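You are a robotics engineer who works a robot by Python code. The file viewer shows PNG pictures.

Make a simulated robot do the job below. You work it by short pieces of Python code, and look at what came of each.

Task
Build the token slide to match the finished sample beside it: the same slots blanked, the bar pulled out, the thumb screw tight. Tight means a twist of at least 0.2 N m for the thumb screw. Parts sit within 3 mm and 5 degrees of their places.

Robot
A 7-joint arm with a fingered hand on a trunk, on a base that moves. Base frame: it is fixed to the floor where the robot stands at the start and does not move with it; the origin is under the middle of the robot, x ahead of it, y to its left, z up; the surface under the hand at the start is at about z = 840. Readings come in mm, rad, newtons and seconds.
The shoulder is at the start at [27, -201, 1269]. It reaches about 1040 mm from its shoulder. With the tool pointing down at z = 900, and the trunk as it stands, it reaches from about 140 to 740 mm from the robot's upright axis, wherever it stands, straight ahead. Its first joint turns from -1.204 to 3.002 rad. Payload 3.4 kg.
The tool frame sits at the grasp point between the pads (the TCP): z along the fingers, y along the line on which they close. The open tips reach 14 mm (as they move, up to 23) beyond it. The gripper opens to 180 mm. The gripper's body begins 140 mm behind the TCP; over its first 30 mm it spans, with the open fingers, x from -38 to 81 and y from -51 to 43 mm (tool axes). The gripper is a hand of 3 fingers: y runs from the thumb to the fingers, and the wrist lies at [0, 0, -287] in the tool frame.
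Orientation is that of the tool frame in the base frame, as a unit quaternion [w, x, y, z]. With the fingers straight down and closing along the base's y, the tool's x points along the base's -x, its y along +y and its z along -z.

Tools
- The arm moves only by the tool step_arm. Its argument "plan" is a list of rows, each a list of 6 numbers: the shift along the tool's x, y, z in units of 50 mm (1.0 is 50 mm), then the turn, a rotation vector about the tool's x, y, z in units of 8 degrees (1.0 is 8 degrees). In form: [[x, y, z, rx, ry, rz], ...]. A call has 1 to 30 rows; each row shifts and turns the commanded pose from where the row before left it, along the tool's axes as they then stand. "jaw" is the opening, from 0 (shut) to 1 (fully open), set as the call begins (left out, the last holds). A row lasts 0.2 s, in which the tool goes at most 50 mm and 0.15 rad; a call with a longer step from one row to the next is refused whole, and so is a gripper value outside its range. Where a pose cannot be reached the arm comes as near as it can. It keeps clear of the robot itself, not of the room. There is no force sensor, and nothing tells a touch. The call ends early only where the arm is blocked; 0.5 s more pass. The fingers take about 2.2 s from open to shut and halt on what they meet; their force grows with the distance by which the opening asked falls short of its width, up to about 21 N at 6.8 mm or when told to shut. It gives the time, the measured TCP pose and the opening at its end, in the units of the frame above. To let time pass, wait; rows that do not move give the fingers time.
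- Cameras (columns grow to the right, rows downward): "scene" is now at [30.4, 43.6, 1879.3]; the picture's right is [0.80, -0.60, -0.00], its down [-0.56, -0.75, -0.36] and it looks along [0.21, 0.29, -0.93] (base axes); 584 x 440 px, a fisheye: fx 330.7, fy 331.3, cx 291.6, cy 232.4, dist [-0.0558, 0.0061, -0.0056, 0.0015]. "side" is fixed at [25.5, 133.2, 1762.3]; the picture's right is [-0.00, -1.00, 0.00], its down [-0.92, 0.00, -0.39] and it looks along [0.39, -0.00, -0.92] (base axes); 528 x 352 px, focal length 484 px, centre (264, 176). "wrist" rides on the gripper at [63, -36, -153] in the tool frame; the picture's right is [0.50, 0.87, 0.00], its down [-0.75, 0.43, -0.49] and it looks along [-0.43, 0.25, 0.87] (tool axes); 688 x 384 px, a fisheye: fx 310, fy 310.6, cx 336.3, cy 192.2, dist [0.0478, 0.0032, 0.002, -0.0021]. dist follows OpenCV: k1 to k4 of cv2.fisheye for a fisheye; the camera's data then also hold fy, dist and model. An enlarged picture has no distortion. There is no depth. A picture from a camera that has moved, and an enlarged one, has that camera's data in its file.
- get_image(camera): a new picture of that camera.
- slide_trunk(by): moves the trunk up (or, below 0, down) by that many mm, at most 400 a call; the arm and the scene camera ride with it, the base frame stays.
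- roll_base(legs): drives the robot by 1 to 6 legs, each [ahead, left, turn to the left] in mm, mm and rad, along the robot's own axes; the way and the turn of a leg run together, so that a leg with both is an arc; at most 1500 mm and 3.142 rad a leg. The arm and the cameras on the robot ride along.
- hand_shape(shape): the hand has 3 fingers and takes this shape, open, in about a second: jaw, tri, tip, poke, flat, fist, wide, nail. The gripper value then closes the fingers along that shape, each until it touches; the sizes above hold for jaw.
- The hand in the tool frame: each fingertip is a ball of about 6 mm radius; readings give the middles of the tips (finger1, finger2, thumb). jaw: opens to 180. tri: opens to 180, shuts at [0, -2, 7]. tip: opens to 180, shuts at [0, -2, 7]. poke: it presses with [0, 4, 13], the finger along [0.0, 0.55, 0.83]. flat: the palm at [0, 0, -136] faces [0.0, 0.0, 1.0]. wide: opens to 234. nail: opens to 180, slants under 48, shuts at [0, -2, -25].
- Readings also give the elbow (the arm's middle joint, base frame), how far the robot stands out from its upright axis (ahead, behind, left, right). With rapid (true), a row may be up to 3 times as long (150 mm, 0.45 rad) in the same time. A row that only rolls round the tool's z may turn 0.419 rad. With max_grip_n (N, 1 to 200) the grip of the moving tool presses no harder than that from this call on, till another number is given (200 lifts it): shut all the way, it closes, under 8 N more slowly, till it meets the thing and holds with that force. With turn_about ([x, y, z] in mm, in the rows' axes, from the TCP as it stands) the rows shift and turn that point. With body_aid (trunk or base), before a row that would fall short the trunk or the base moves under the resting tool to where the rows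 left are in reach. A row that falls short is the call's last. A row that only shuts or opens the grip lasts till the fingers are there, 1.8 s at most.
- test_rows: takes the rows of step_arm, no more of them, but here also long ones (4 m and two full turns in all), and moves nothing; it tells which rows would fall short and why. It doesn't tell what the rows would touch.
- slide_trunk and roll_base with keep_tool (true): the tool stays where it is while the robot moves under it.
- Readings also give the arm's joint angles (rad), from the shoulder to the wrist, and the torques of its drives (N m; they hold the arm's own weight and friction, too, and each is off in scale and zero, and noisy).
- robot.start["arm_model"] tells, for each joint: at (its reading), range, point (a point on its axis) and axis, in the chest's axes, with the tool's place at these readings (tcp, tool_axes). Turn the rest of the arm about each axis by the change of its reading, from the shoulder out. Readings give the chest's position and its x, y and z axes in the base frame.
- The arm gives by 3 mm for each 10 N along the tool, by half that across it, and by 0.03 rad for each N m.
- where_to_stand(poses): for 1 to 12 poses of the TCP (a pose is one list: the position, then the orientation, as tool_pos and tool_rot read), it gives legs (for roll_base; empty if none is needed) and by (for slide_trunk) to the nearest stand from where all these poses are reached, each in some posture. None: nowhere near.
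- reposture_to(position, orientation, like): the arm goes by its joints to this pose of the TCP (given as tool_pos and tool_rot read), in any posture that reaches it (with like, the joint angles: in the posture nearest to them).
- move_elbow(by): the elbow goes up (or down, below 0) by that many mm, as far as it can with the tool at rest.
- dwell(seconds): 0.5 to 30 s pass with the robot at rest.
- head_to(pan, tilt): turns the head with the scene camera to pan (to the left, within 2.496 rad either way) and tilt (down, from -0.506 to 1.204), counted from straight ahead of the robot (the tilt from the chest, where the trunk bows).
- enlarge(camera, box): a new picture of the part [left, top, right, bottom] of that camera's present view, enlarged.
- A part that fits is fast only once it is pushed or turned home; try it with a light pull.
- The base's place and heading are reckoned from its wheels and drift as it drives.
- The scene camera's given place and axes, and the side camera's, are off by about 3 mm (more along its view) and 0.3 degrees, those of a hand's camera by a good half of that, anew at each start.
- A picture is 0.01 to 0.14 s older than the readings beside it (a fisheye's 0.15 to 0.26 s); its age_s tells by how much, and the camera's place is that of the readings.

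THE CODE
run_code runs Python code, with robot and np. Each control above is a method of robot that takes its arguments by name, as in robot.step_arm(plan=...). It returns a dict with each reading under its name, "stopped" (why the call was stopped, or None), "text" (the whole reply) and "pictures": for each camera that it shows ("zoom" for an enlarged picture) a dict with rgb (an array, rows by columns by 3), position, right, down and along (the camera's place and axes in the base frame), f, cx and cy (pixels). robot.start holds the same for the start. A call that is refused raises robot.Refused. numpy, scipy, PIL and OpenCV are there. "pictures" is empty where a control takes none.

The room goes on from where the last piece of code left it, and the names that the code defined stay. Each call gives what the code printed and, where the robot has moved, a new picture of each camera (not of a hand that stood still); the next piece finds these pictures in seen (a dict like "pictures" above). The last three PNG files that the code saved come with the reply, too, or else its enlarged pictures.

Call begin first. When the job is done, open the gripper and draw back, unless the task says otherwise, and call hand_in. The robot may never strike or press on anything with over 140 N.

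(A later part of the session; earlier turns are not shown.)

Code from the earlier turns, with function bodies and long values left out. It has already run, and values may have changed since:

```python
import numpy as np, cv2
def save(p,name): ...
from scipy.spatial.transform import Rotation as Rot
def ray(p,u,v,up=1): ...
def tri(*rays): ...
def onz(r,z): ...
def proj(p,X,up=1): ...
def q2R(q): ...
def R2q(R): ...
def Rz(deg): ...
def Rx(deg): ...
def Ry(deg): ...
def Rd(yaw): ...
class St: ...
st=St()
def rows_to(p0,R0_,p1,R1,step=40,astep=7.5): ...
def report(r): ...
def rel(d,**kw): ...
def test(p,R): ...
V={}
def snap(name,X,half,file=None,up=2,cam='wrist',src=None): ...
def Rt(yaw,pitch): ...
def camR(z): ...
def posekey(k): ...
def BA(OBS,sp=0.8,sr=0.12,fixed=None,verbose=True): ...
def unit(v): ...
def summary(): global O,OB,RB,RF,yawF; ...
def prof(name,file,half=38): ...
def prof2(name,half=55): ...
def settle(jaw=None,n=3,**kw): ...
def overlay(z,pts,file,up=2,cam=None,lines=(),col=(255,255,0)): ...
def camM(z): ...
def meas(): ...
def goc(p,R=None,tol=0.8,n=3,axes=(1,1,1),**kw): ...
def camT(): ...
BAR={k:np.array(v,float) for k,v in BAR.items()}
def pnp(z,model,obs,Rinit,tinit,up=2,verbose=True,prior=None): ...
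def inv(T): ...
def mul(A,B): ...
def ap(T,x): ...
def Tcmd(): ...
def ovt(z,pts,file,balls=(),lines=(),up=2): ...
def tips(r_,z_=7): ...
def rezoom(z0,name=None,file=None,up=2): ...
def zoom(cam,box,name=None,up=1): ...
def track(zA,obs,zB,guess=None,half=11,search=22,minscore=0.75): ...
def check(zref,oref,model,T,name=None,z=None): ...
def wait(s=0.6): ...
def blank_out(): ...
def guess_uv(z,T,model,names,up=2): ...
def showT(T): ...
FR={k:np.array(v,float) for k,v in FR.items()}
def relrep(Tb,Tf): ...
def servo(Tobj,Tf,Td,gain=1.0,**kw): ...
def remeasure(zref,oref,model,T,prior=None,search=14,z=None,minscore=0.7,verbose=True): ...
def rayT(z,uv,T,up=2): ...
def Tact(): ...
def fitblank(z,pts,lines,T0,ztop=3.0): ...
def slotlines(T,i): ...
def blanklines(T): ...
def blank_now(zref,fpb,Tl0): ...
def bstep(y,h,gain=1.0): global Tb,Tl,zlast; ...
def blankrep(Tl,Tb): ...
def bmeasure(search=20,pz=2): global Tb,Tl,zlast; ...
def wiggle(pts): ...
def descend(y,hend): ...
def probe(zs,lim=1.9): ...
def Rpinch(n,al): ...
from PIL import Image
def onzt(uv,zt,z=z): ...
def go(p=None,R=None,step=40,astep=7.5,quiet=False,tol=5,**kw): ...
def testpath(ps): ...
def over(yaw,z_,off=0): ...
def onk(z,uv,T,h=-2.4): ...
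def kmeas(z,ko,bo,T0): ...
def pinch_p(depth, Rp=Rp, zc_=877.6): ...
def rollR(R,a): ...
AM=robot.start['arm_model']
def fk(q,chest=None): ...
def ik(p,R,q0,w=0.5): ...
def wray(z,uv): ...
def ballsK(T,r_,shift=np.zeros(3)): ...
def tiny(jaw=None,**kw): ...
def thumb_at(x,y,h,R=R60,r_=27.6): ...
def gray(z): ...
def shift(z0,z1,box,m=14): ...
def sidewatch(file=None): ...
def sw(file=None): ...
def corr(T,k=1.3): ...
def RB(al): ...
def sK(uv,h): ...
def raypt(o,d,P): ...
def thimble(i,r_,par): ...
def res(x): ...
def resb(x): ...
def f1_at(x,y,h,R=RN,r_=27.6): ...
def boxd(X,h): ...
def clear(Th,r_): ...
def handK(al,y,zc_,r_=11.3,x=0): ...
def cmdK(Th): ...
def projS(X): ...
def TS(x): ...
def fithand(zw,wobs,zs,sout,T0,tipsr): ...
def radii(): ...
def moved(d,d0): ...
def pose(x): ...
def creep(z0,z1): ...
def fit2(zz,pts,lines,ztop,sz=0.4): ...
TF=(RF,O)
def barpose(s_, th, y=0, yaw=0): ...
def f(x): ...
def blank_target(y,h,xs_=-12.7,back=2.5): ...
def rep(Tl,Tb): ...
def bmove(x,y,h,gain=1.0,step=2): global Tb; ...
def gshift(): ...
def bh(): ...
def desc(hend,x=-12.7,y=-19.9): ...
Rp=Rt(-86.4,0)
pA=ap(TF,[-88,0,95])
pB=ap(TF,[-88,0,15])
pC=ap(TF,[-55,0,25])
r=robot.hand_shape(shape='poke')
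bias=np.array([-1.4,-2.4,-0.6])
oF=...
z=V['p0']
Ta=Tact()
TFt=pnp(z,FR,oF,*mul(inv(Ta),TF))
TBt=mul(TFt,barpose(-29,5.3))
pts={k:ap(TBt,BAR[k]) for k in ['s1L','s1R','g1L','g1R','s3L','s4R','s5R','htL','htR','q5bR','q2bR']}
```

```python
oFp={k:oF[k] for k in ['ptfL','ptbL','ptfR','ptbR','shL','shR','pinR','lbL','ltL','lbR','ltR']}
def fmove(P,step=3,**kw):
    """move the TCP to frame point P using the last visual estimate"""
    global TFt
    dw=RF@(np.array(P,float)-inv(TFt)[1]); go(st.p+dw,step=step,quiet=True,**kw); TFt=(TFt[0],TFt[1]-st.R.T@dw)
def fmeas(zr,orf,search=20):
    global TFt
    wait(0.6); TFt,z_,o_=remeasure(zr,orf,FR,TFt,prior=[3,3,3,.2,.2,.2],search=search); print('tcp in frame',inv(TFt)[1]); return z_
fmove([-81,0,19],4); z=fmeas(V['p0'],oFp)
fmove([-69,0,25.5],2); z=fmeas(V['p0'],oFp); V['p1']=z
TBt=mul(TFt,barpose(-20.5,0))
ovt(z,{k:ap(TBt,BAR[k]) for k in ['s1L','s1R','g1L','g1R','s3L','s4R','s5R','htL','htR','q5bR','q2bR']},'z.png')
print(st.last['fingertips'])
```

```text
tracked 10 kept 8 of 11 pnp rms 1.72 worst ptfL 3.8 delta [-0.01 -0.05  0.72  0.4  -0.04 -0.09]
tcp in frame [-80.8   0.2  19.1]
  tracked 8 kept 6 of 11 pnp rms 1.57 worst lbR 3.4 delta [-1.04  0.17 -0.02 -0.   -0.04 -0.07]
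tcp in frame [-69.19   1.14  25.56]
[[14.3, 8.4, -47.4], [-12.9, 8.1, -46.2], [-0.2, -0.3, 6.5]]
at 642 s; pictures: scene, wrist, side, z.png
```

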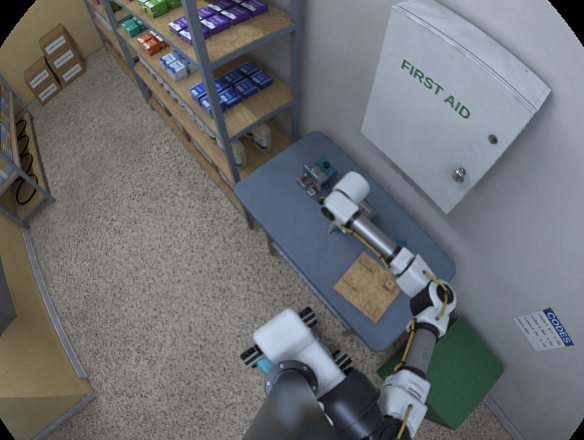

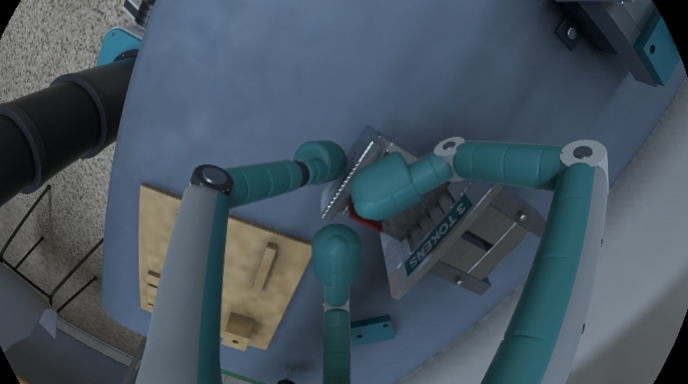

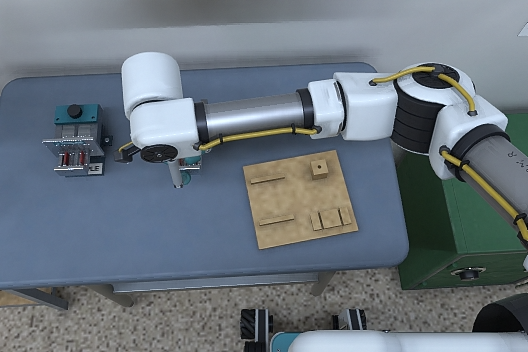

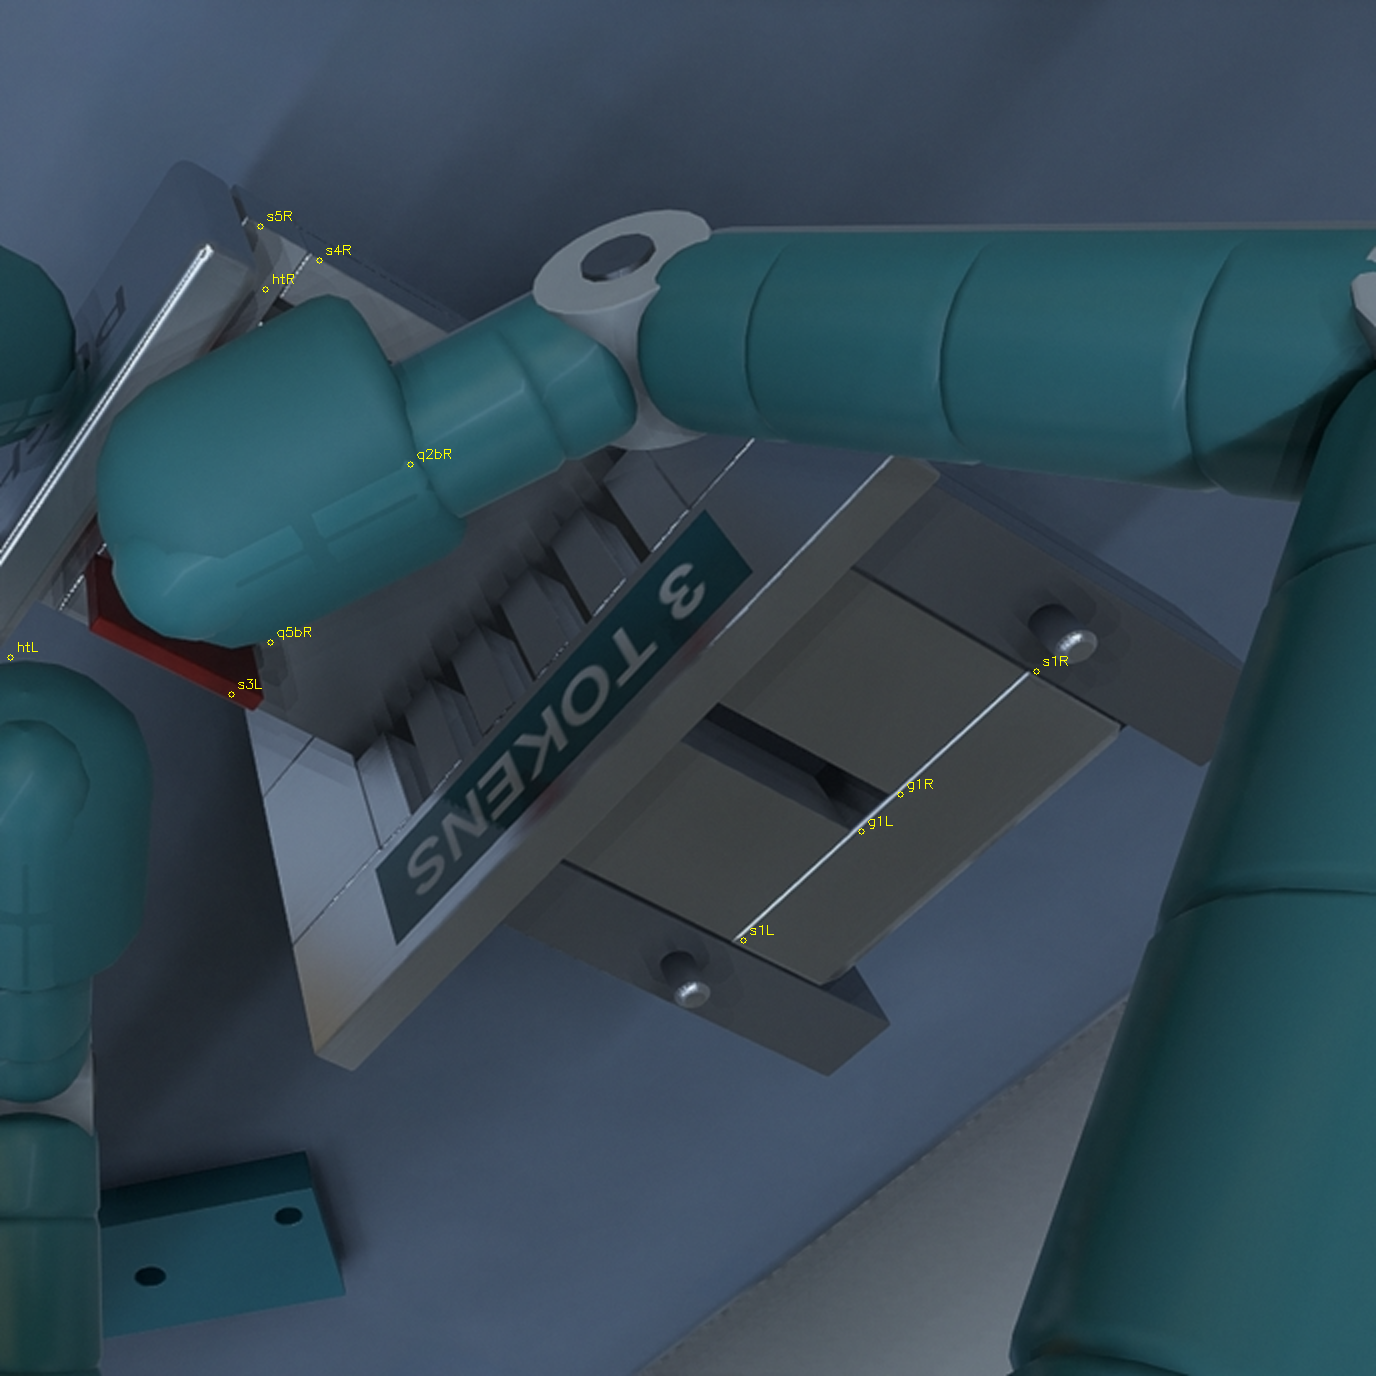

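```python
oF1={'ptfR':(316,1054),'ptbR':(352,1071),'ptbL':(939,474),'shR':(293,945),'pinR':(692,994),'pinL':(1076,646),'rRo':(828,1076),'rRi':(889,1023),'rLi':(1201,766),'lbL':(705,510),'ltL':(751,571),'lbR':(375,872),'ltR':(397,944)}
TFt=pnp(V['p1'],FR,oF1,*TFt); print(inv(TFt)[1])
fmove([-60,0.5,25.8],2); z=fmeas(V['p1'],oF1); V['p2']=z
TBt=mul(TFt,barpose(-12.5,0))
ovt(z,{**{k:ap(TBt,BAR[k]) for k in ['s1L','s1R','g1L','g1R','s3L','s4R','s5R','htL','htR','q5bR','q2bR']},**{k:ap(TFt,FR[k]) for k in ['hole','pinL','pinR','rRi','rRo','rLi']}},'z.png')
print(st.last['fingertips'])
```

```text
pnp rms 1.61 worst lbL 3.3 delta [-0.27  0.06 -0.45 -0.39  0.04  0.12]
[-69.31   1.19  25.8 ]
  tracked 11 kept 11 of 13 pnp rms 2.0 worst lbL 4.7 delta [-0.13  0.19  0.   -0.04  0.02 -0.01]
tcp in frame [-60.19   0.66  25.85]
[[14.3, 8.4, -47.4], [-12.9, 8.1, -46.2], [-0.5, 0.6, 8.6]]
at 644 s; pictures: scene, wrist, side, z.png
```

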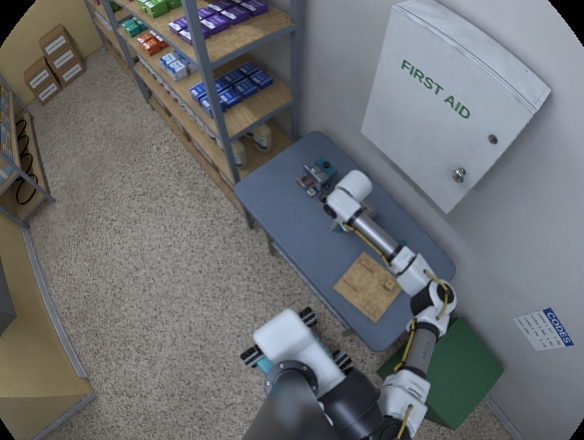

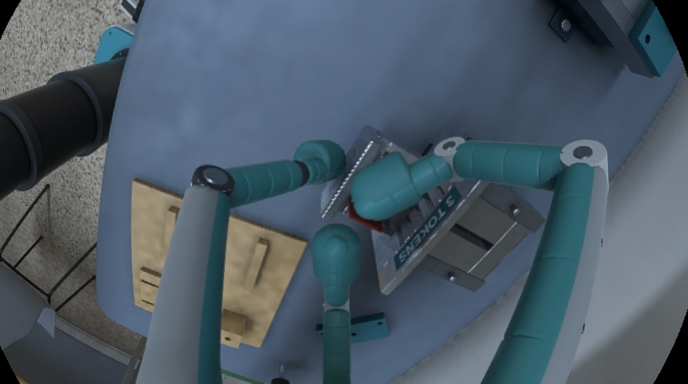

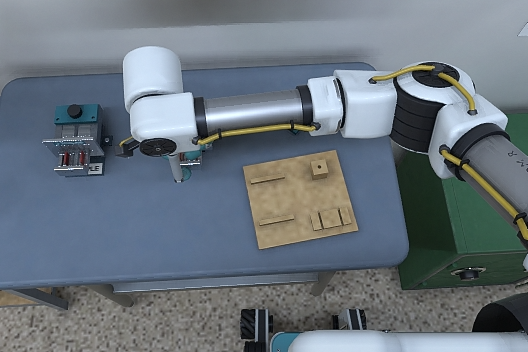

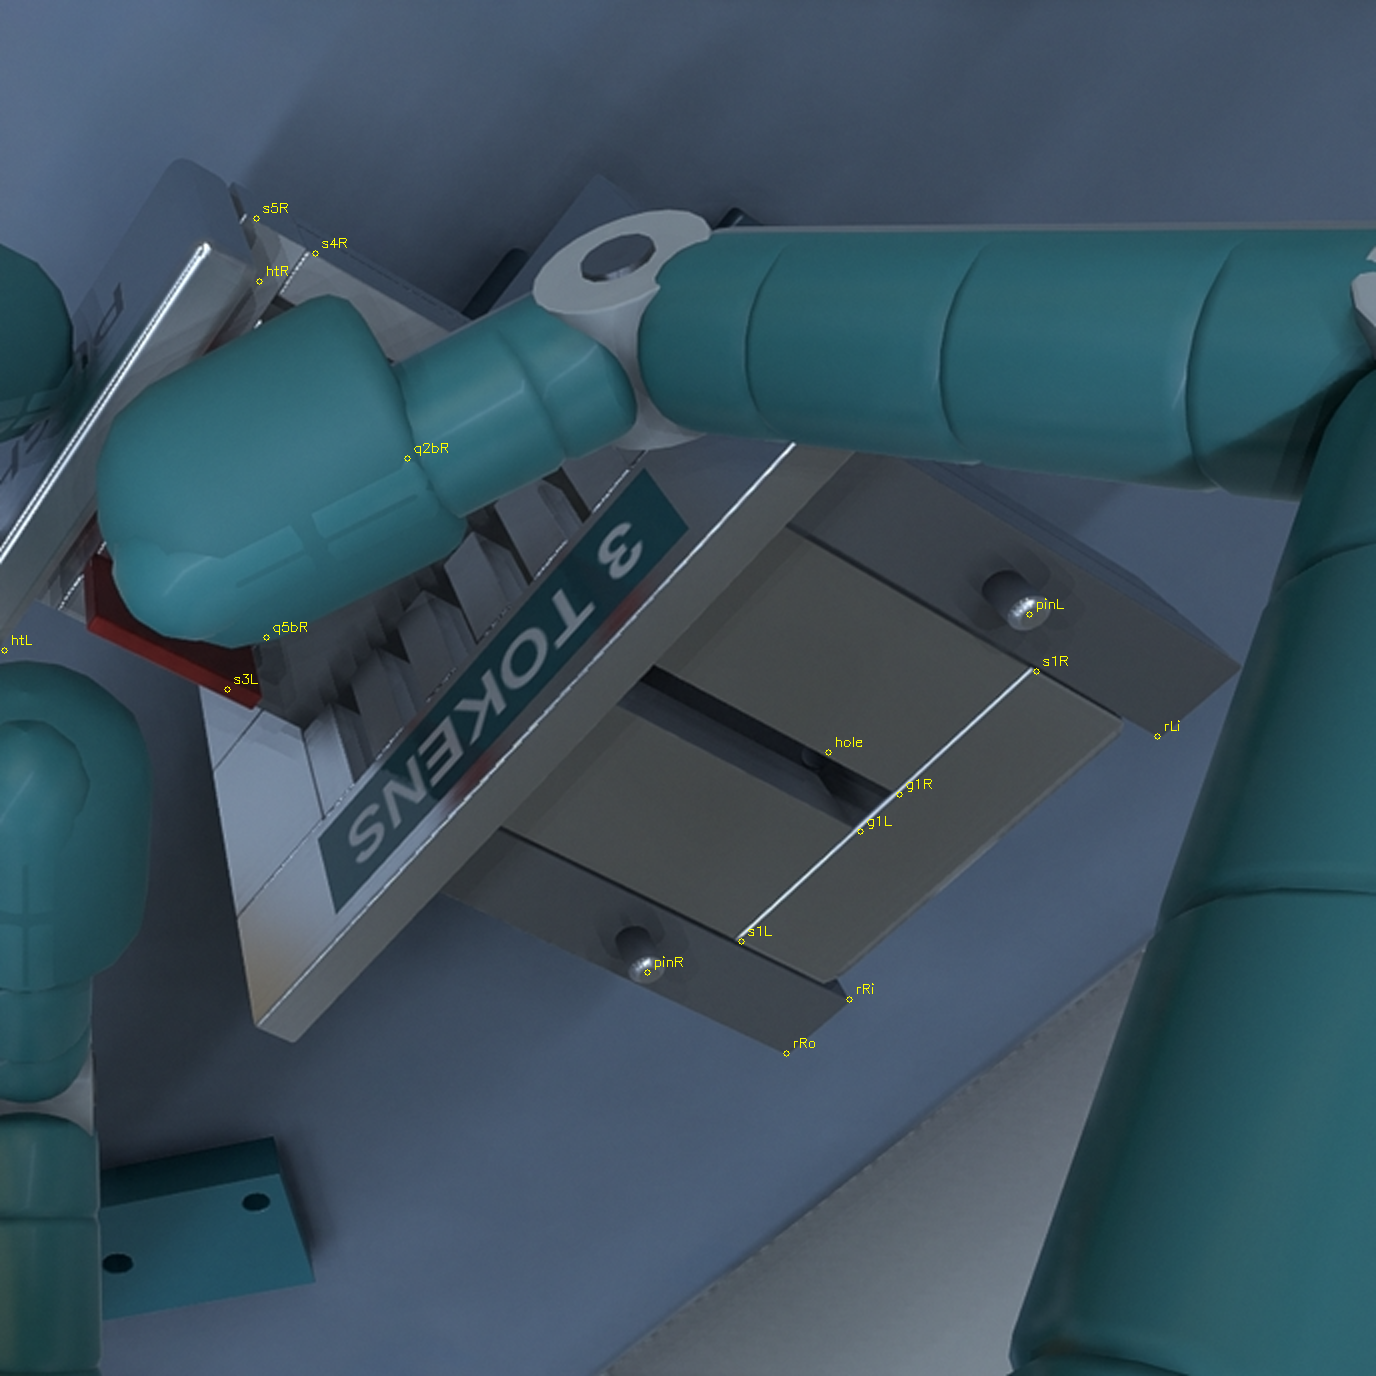

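```python
fmove([-56.8,0.5,25.8],1.2); z=fmeas(V['p1'],oF1); V['p3']=z
fmove([-70,0.5,26],4); fmove([-72,0.5,95],15)
r=robot.hand_shape(shape='jaw'); st.last=r; settle(jaw=0.7); print(st.last['fingertips'])
z=snap('p4',ap(TF,[25,0,12]),75,'z.png',2)
```

```text
tracked 11 kept 11 of 13 pnp rms 2.35 worst ptbR 4.7 delta [ 0.34  0.19  0.14  0.06 -0.08 -0.01]
tcp in frame [-56.98   0.19  25.86]
[[60.0, 34.6, 7.7], [-60.4, 33.6, 7.9], [-0.1, -70.3, 7.1]]
at 651 s; pictures: scene, wrist, side, z.png
```

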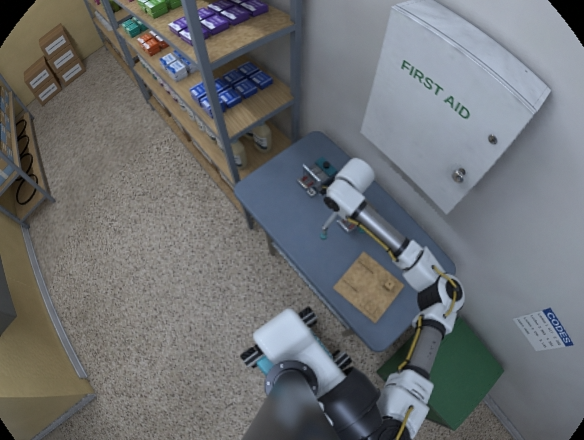

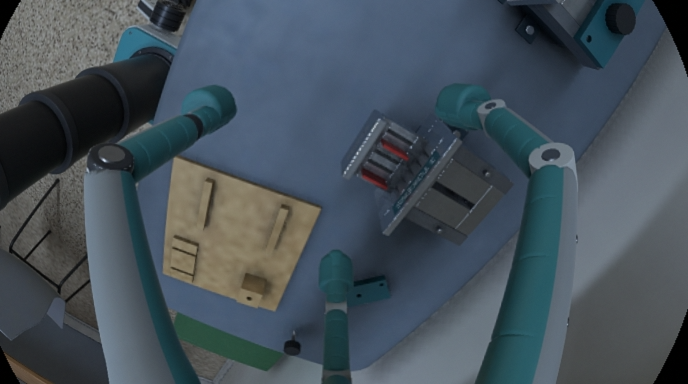

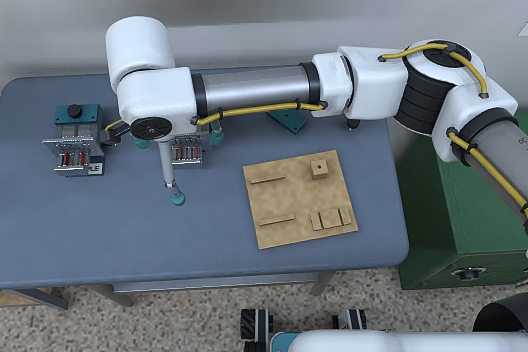

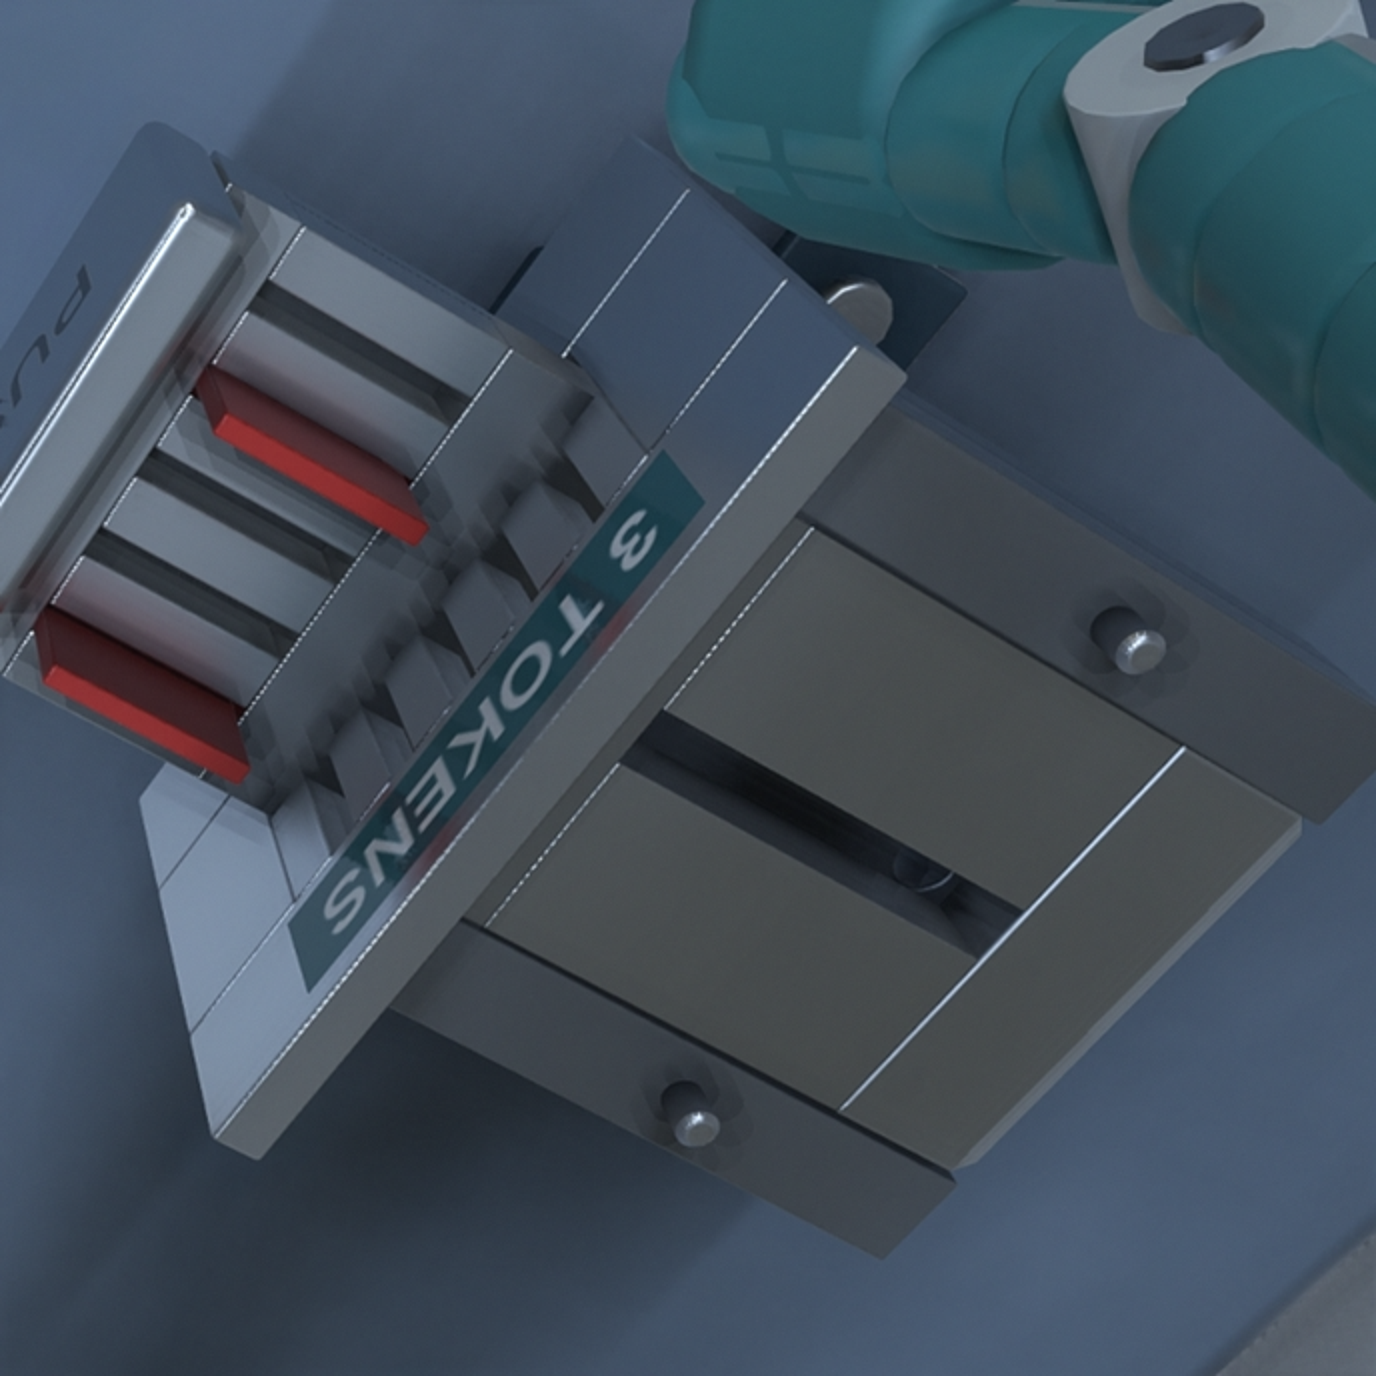

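```python
oF4={'ptfR':(215,1137),'ptbR':(260,1161),'ptfL':(858,347),'ptbL':(906,376),'shR':(191,1037),'shL':(786,280),'slL':(690,190),'slR':(160,889),'pinR':(697,1129),'pinL':(1141,652),'rRo':(883,1260),'rRi':(956,1182),'rLi':(1320,825)}
oB4={'s4R':(304,227),'s3R':(512,350),'s2R':(813,528),'s2L':(486,925),'g2R':(665,710),'g2L':(620,763),'s1R':(1185,747),'s1L':(840,1110),'g1R':(1025,912),'g1L':(976,960),'s4L':(4,675)}
z=V['p4']; Ta=Tact(); TFt=pnp(z,FR,oF4,*mul(inv(Ta),TF)); TBt=pnp(z,BAR,oB4,*mul(TFt,barpose(-10,0)))
Tx=mul(inv(TFt),TBt); print('bar in frame',Tx[1],Rot.from_matrix(Tx[0]).as_rotvec(degrees=True))
print({k:onk(z,oB4[k],TFt,12.0).round(1).tolist() for k in oB4})
print('hole', onk(z,(925,862),TFt,0))
print([k for k in V]); print(st.last['joint angles'])
```

```text
pnp rms 1.87 worst ptbL 3.9 delta [-0.32  0.91 -1.4   0.08 -0.07  0.2 ]
pnp rms 1.03 worst g1L 3.1 delta [-0.42  0.82  1.07 -0.18  0.01 -0.44]
bar in frame [-9.15 -0.74 10.8 ] [ 0.01 -0.18  0.44]
{'s4R': [-34.9, 27.1, 12.0], 's3R': [-9.9, 27.3, 12.0], 's2R': [28.7, 27.6, 12.0], 's2L': [29.2, -27.8, 12.0], 'g2R': [29.1, 3.5, 12.0], 'g2L': [29.0, -3.9, 12.0], 's1R': [80.6, 28.1, 12.0], 's1L': [80.9, -27.5, 12.0], 'g1R': [80.4, 3.8, 12.0], 'g1L': [80.1, -3.7, 12.0], 's4L': [-34.3, -28.3, 12.0]}
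hole [75.15  0.04  0.  ]
['f1', 'wr1', 'cabR_s', 'cabL_s', 'f2', 'cabR_w', 'cabL_w', 's2', 'f3', 'f0', 'b0', 'sc0', 's0', 'c4', 'sc4', 'b4', 'f4', 'c5', 'k5', 'b5', 'sc5', 'k6', 'b6', 'c6', 'f6', 'p1', 'p2', 'p3', 'jaw1', 'tri0.3', 'tip0.3', 'nail0.45', 'nail0.37', 'nail0.27', 'nail0.2', 'nail0.1', 'nail0.0', 't1', 't1s', 'g1', 'g2', 'tmp', 'g3', 'g4', 't2', 'g5', 'i1', 'i1s', 'i1f', 'i1w', 'i2f', 'i3', 'j1', 'k7', 'k8', 'k9', 'h1', 't3', 'h2', 'h3', 'bl1', 'h4', 'h5', 'k10', 'h6', 'h7', 'm1', 'n1', 'n1s', 'n2', 'n3', 'n4', 'n5', 'n6', 'n7', 'n8', 'n9', 'n10', 'n11', 'n12', 'm0', 'm2', 'm3', 'm4', 'm5', 'm6', 'm7', 'm8', 'm9', 'k1', 'k2', 'k3', 'k4', 'screwside', 'ps', 'ps2', 'q1', 'q2', 'q3', 'q4', 'q5', 'p4', 'p5', 'r1', 'q6', 'q7', 'q8', 'r2', 'r3', 'r4', 'r5', 'r6', 'r7', 'r8', 'u1', 'u2', 'u3', 'u3k', 'u4', 'u5', 'u6', 'barS', 'v1', 'v1b', 'v2', 'v2b', 'v3', 'v3b', 'i1b', 'i2', 'i2b', 'i4', 'i5', 'barS2', 'samS2', 'p0', 'p0b']
[1.215, -0.227, -1.52, 1.595, 1.222, -1.705, 1.728]
at 651 s; pictures: none, as the robot has not moved
```

```python
q=np.array(st.last['joint angles']); Rf,pf,pts=fk(q); print(pf); print(np.round(pts,0))
W=pf-287*Rf[:,2]; print('wrist',W)
def ovw(z,pts,file,up=2):
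    im=cv2.resize(np.asarray(z['rgb']).astype('uint8'),None,fx=up,fy=up,interpolation=cv2.INTER_CUBIC)
    for n,X in pts.items():
        c=tuple(int(round(x)) for x in proj(z,X,up)); cv2.circle(im,c,3,(255,0,0),-1); cv2.putText(im,n,(c[0]+6,c[1]-6),0,0.5,(255,0,0),1)
    Image.fromarray(im).save(file)
P={'W':W,'W+45z':W+[0,0,45],'W+50x':W+[50,0,0],'W-100z':W+[0,0,-100],'j5':pts[4],'j6':pts[5],'j7':pts[6],'j4':pts[3]}
z1=snap('wS',W,70,None,2,'side'); ovw(z1,P,'a.png')
z2=snap('wC',W+[40,0,0],60,None,2,'scene'); ovw(z2,{**P,'cabR':np.array([571,66,1203.]),'cabL':np.array([551,420,1203.])},'b.png')
print(np.round(AM['axis'],2))
```

```text
[383.79 283.72 993.76]
[[  21. -125. 1371.]
 [  21. -200. 1371.]
 [ 126. -174. 1332.]
 [ 366.  -82. 1244.]
 [ 371.   35. 1248.]
 [ 384.  284. 1281.]
 [ 384.  284. 1226.]]
wrist [ 383.67  283.59 1280.77]
[[ 0.   -1.    0.  ]
 [-0.07 -0.   -1.  ]
 [ 0.98  0.17 -0.07]
 [ 0.13 -0.39  0.91]
 [-0.22  0.89  0.41]
 [ 0.97  0.23  0.03]
 [ 0.03 -0.   -1.  ]]
at 651 s; pictures: a.png, b.png
```

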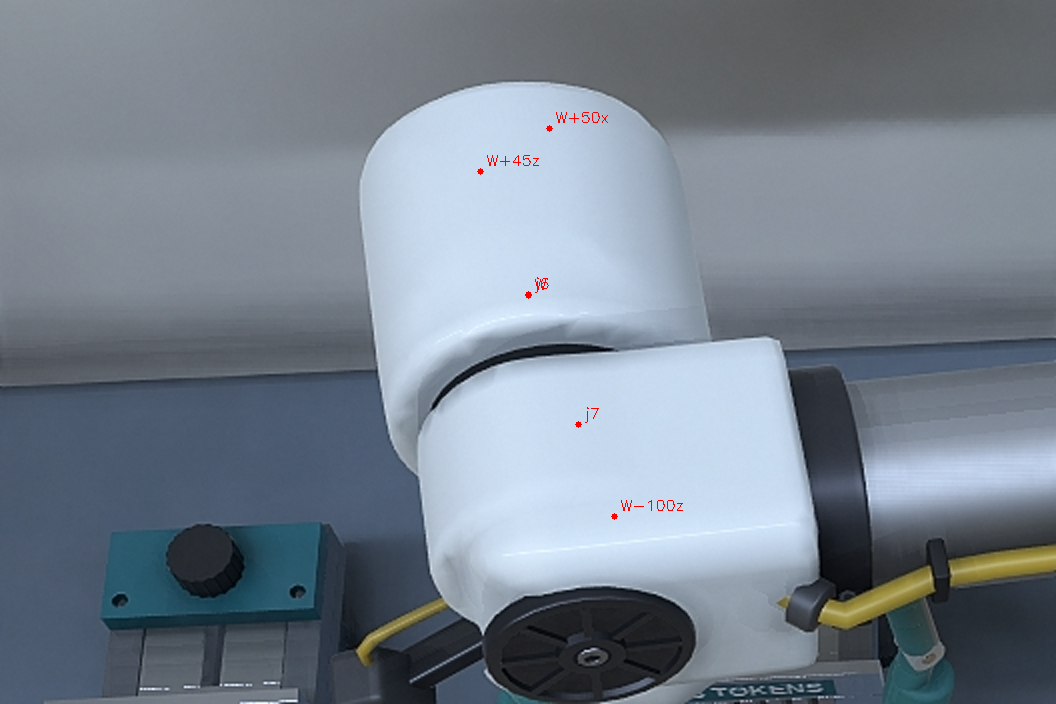

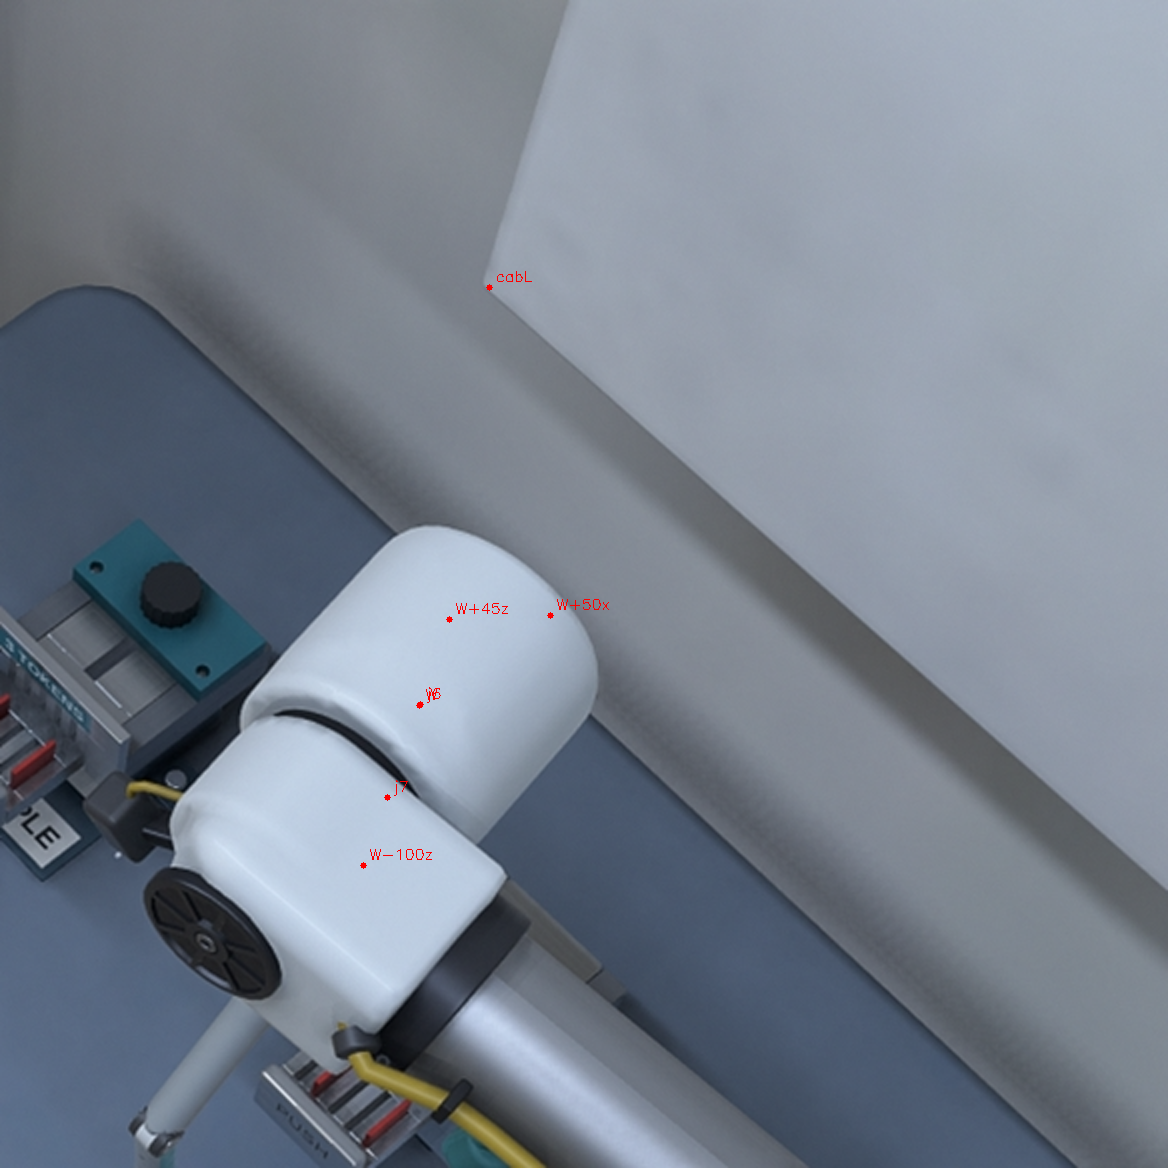

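```python
COV={'fR':np.array([-19.85,-42,0]),'fL':np.array([-19.85,42,0]),'bL':np.array([19.85,42,0]),'bR':np.array([19.85,-42,0]),'hR':np.array([-12.3,-35.1,0]),'hL':np.array([-12.3,35.1,0]),'hM':np.zeros(3)}
for k in ['fR','fL','bL','bR']: COV[k+'0']=COV[k]+[0,0,-9.6]
TC=(Rz(-40),np.array([555.8,82.9,848.3]))
Rg=Rt(90,18); Tg=(Rg,np.array([0,0,1.0])-Rg@np.array([0,28,7.]))   # tool in the cover's frame
Rk,pk=mul(TC,Tg); TCf=mul(TF,(np.eye(3),np.array([75.5,0,21.9]))); Rpl,ppl=mul(TCf,Tg)
print(pk,ppl)
q0=np.array(st.last['joint angles'])
def armrep(p,R,q0):
    q,e=ik(p,R,q0); Rf,pf,pts=fk(q); W=pf-287*Rf[:,2]
    a=unit(np.cross(pts[5]-pts[3],Rf[:,2])); a*=np.sign(a[0])
    print('q',q.round(2),'e',round(e,2),'elbow',pts[3].round(0),'wrist',W.round(0),'j6 end',(W+47*a).round(0)); return q
mid=np.array([450,190,1000.])
for p_,R_ in [(mid,Rt(10,8)),(pk+[0,0,70],Rk),(pk,Rk),(ppl+[0,0,60],Rpl),(ppl,Rpl)]: q0=armrep(p_,R_,q0)
print(testpath([(mid,Rt(10,8)),(pk+[-30,0,100],Rk),(pk,Rk),(pk+[-20,0,130],Rk),(ppl+[0,0,60],Rpl),(ppl,Rpl)]))
```

```text
[574.54  67.17 864.61] [557.99 291.77 933.33]
q [ 1.41  0.02 -1.68  1.82  1.25 -1.53  0.08] e 0.0 elbow [ 401. -177. 1307.] wrist [ 410.  190. 1284.] j6 end [ 457.  189. 1291.]
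q [ 1.47  0.11 -1.93  1.62  1.2  -1.42 -0.83] e 0.0 elbow [ 404. -211. 1321.] wrist [ 507.  124. 1208.] j6 end [ 551.  115. 1221.]
q [ 1.37  0.07 -1.99  1.5   1.12 -1.33 -0.83] e 0.0 elbow [ 396. -197. 1280.] wrist [ 507.  124. 1138.] j6 end [ 551.  115. 1151.]
q [ 1.51 -0.28 -1.85  1.3   1.26 -1.3  -1.53] e 0.0 elbow [ 381.  -63. 1341.] wrist [ 469.  286. 1266.] j6 end [ 514.  278. 1280.]
q [ 1.42 -0.31 -1.93  1.23  1.2  -1.22 -1.53] e 0.0 elbow [ 373.  -55. 1306.] wrist [ 469.  286. 1206.] j6 end [ 514.  278. 1220.]
every row is in reach
fingertips at the last pose, as now bent (base frame): [[531.0, 229.0, 914.0], [523.0, 348.0, 914.0], [625.0, 294.0, 947.0]]
at 651 s; pictures: scene, wrist, side
```

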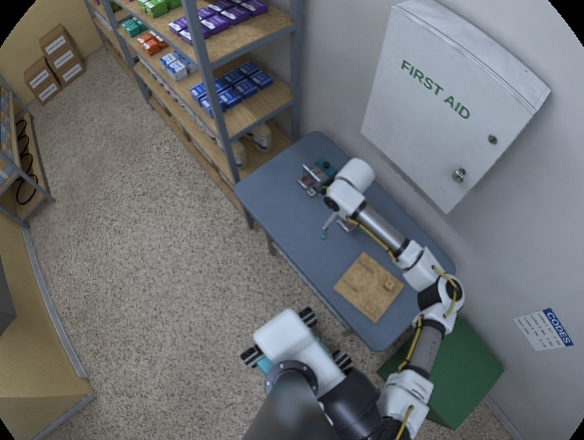

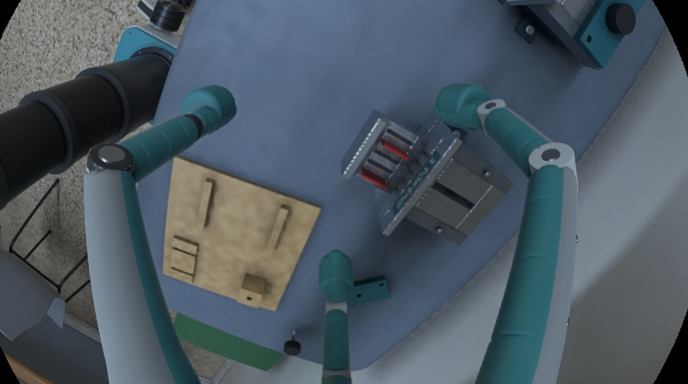

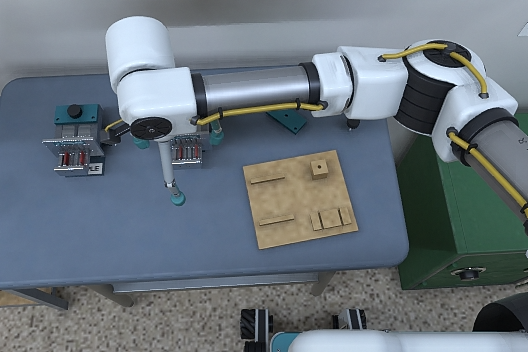

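```python
go(mid,Rt(10,8),step=25,tol=8); print(st.last['joint angles'],st.last['elbow'])
go(pk+[-30,0,80],Rk,step=25,tol=8,jaw=0.68); wait(0.7); print(st.last['joint angles'],st.last['elbow'],st.last['fingertips'])
z=snap('c1',TC[1],60,'z.png',2)
```

```text
t 654.7 cmd [ 450.  190. 1000.] meas-cmd [-2.6 -1.  -2.4] rot err deg [0.   0.06 0.  ] w 125.8 stop None
[1.41, 0.023, -1.679, 1.836, 1.248, -1.545, 0.091] [400.8, -180.4, 1304.0]
t 656.5 cmd [544.54  67.17 944.61] meas-cmd [-3.34 -1.97 -2.81] rot err deg [-0.15  0.04 -0.21] w 121.9 stop None
[1.478, 0.131, -1.908, 1.749, 1.187, -1.48, -0.731] [402.6, -222.2, 1321.9] [[57.6, 34.7, 7.5], [-57.5, 32.7, 6.7], [-0.5, -68.0, 6.8]]
at 657 s; pictures: scene, wrist, side, z.png
```

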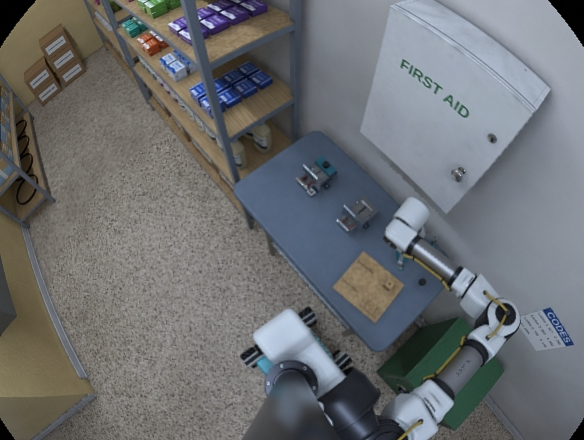

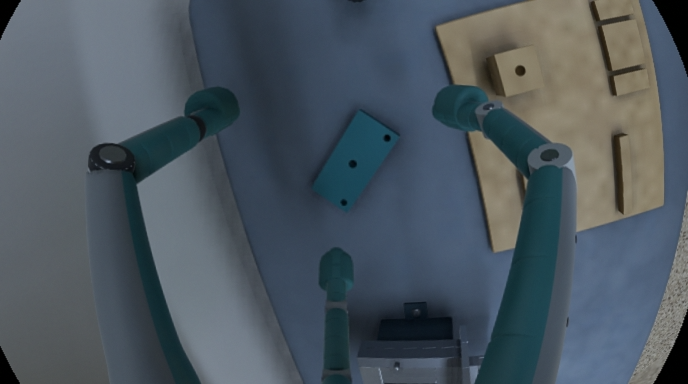

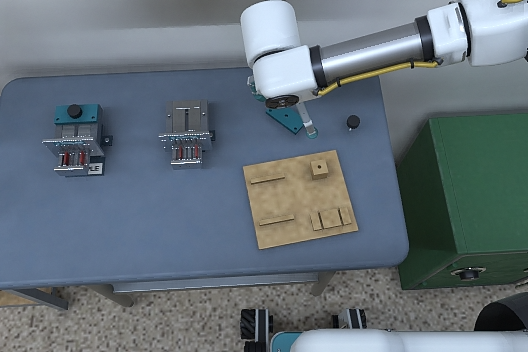

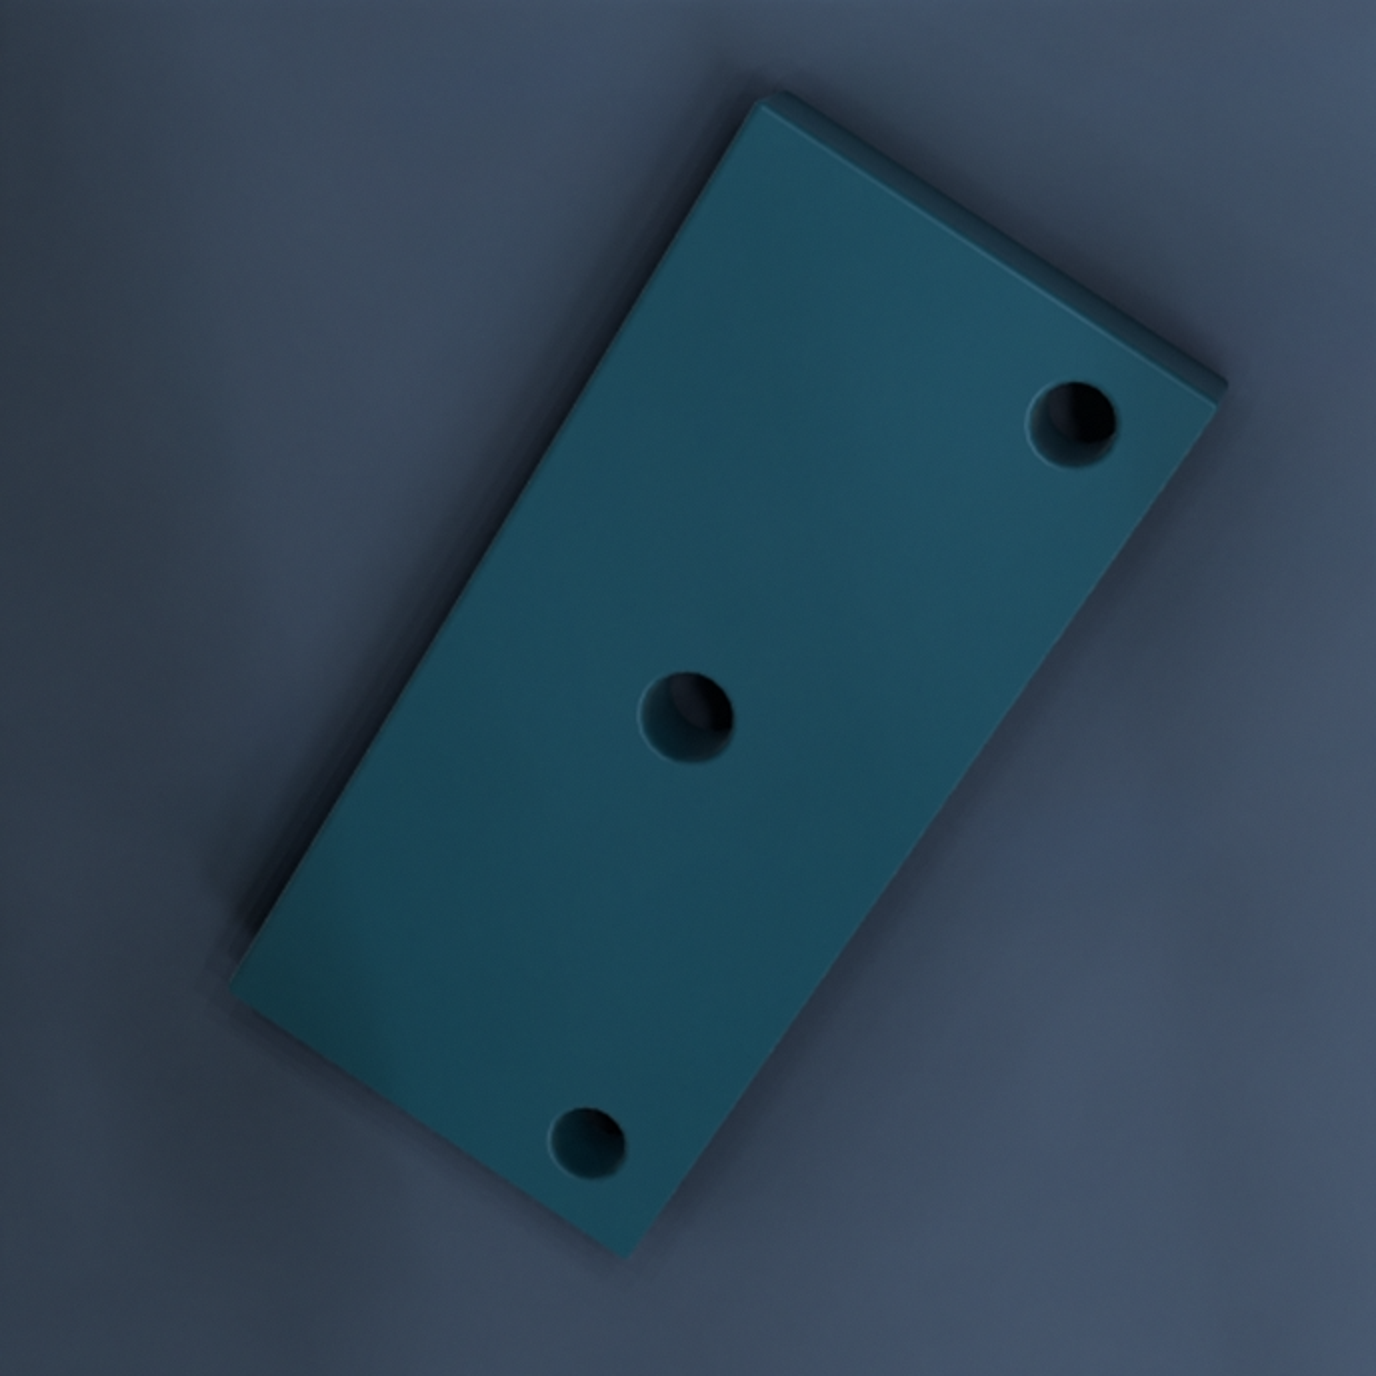

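```python
bias=np.array([-2.8,-1.8,-2.2])
oC={'fR':(1218,407),'bR':(759,100),'bL':(228,988),'fL':(627,1261),'hR':(1073,425),'hM':(686,717),'hL':(587,1143),'fR0':(1229,383),'bR0':(784,88)}
z=V['c1']; Ta=Tact(); TCt=pnp(z,COV,oC,*mul(inv(Ta),TC),prior=[5,5,5,.3,.3,2])
Tw=mul(Ta,TCt); print(Tw[1],Rot.from_matrix(Tw[0]).as_rotvec(degrees=True))
print({k:onk(z,oC[k],TCt,COV[k][2]).round(2).tolist() for k in oC})
print('hole dia',np.linalg.norm(onk(z,(1025,425),TCt,0)-onk(z,(1121,425),TCt,0)),np.linalg.norm(onk(z,(637,717),TCt,0)-onk(z,(736,717),TCt,0)))
Tn=mul(Tw,Tg); go(Tn[1]+[0,0,25]-bias,Tn[0],step=12); wait(0.7)
z=snap('c2',Tw[1]+[0,0,0],100,'z.png',2)
```

```text
pnp rms 1.65 worst fL 3.2 delta [-0.41 -0.03 -1.48 -0.23  0.12 -0.5 ]
[555.7   83.56 849.67] [ -0.17   0.31 -39.57]
{'fR': [-19.96, -41.87, 0.0], 'bR': [19.8, -42.07, 0.0], 'bL': [19.73, 41.92, 0.0], 'fL': [-20.17, 42.06, 0.0], 'hR': [-12.08, -35.08, 0.0], 'hM': [0.05, 0.02, 0.0], 'hL': [-12.02, 35.16, 0.0], 'fR0': [-19.89, -41.98, -9.6], 'bR0': [19.9, -42.04, -9.6]}
hole dia 6.93086135143866 7.842528118967133
t 658.9 cmd [577.46  69.79 893.08] meas-cmd [-2.46 -1.89 -2.08] rot err deg [ 0.03 -0.08 -0.4 ] w 121.9 stop None
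at 660 s; pictures: scene, wrist, side, z.png
```

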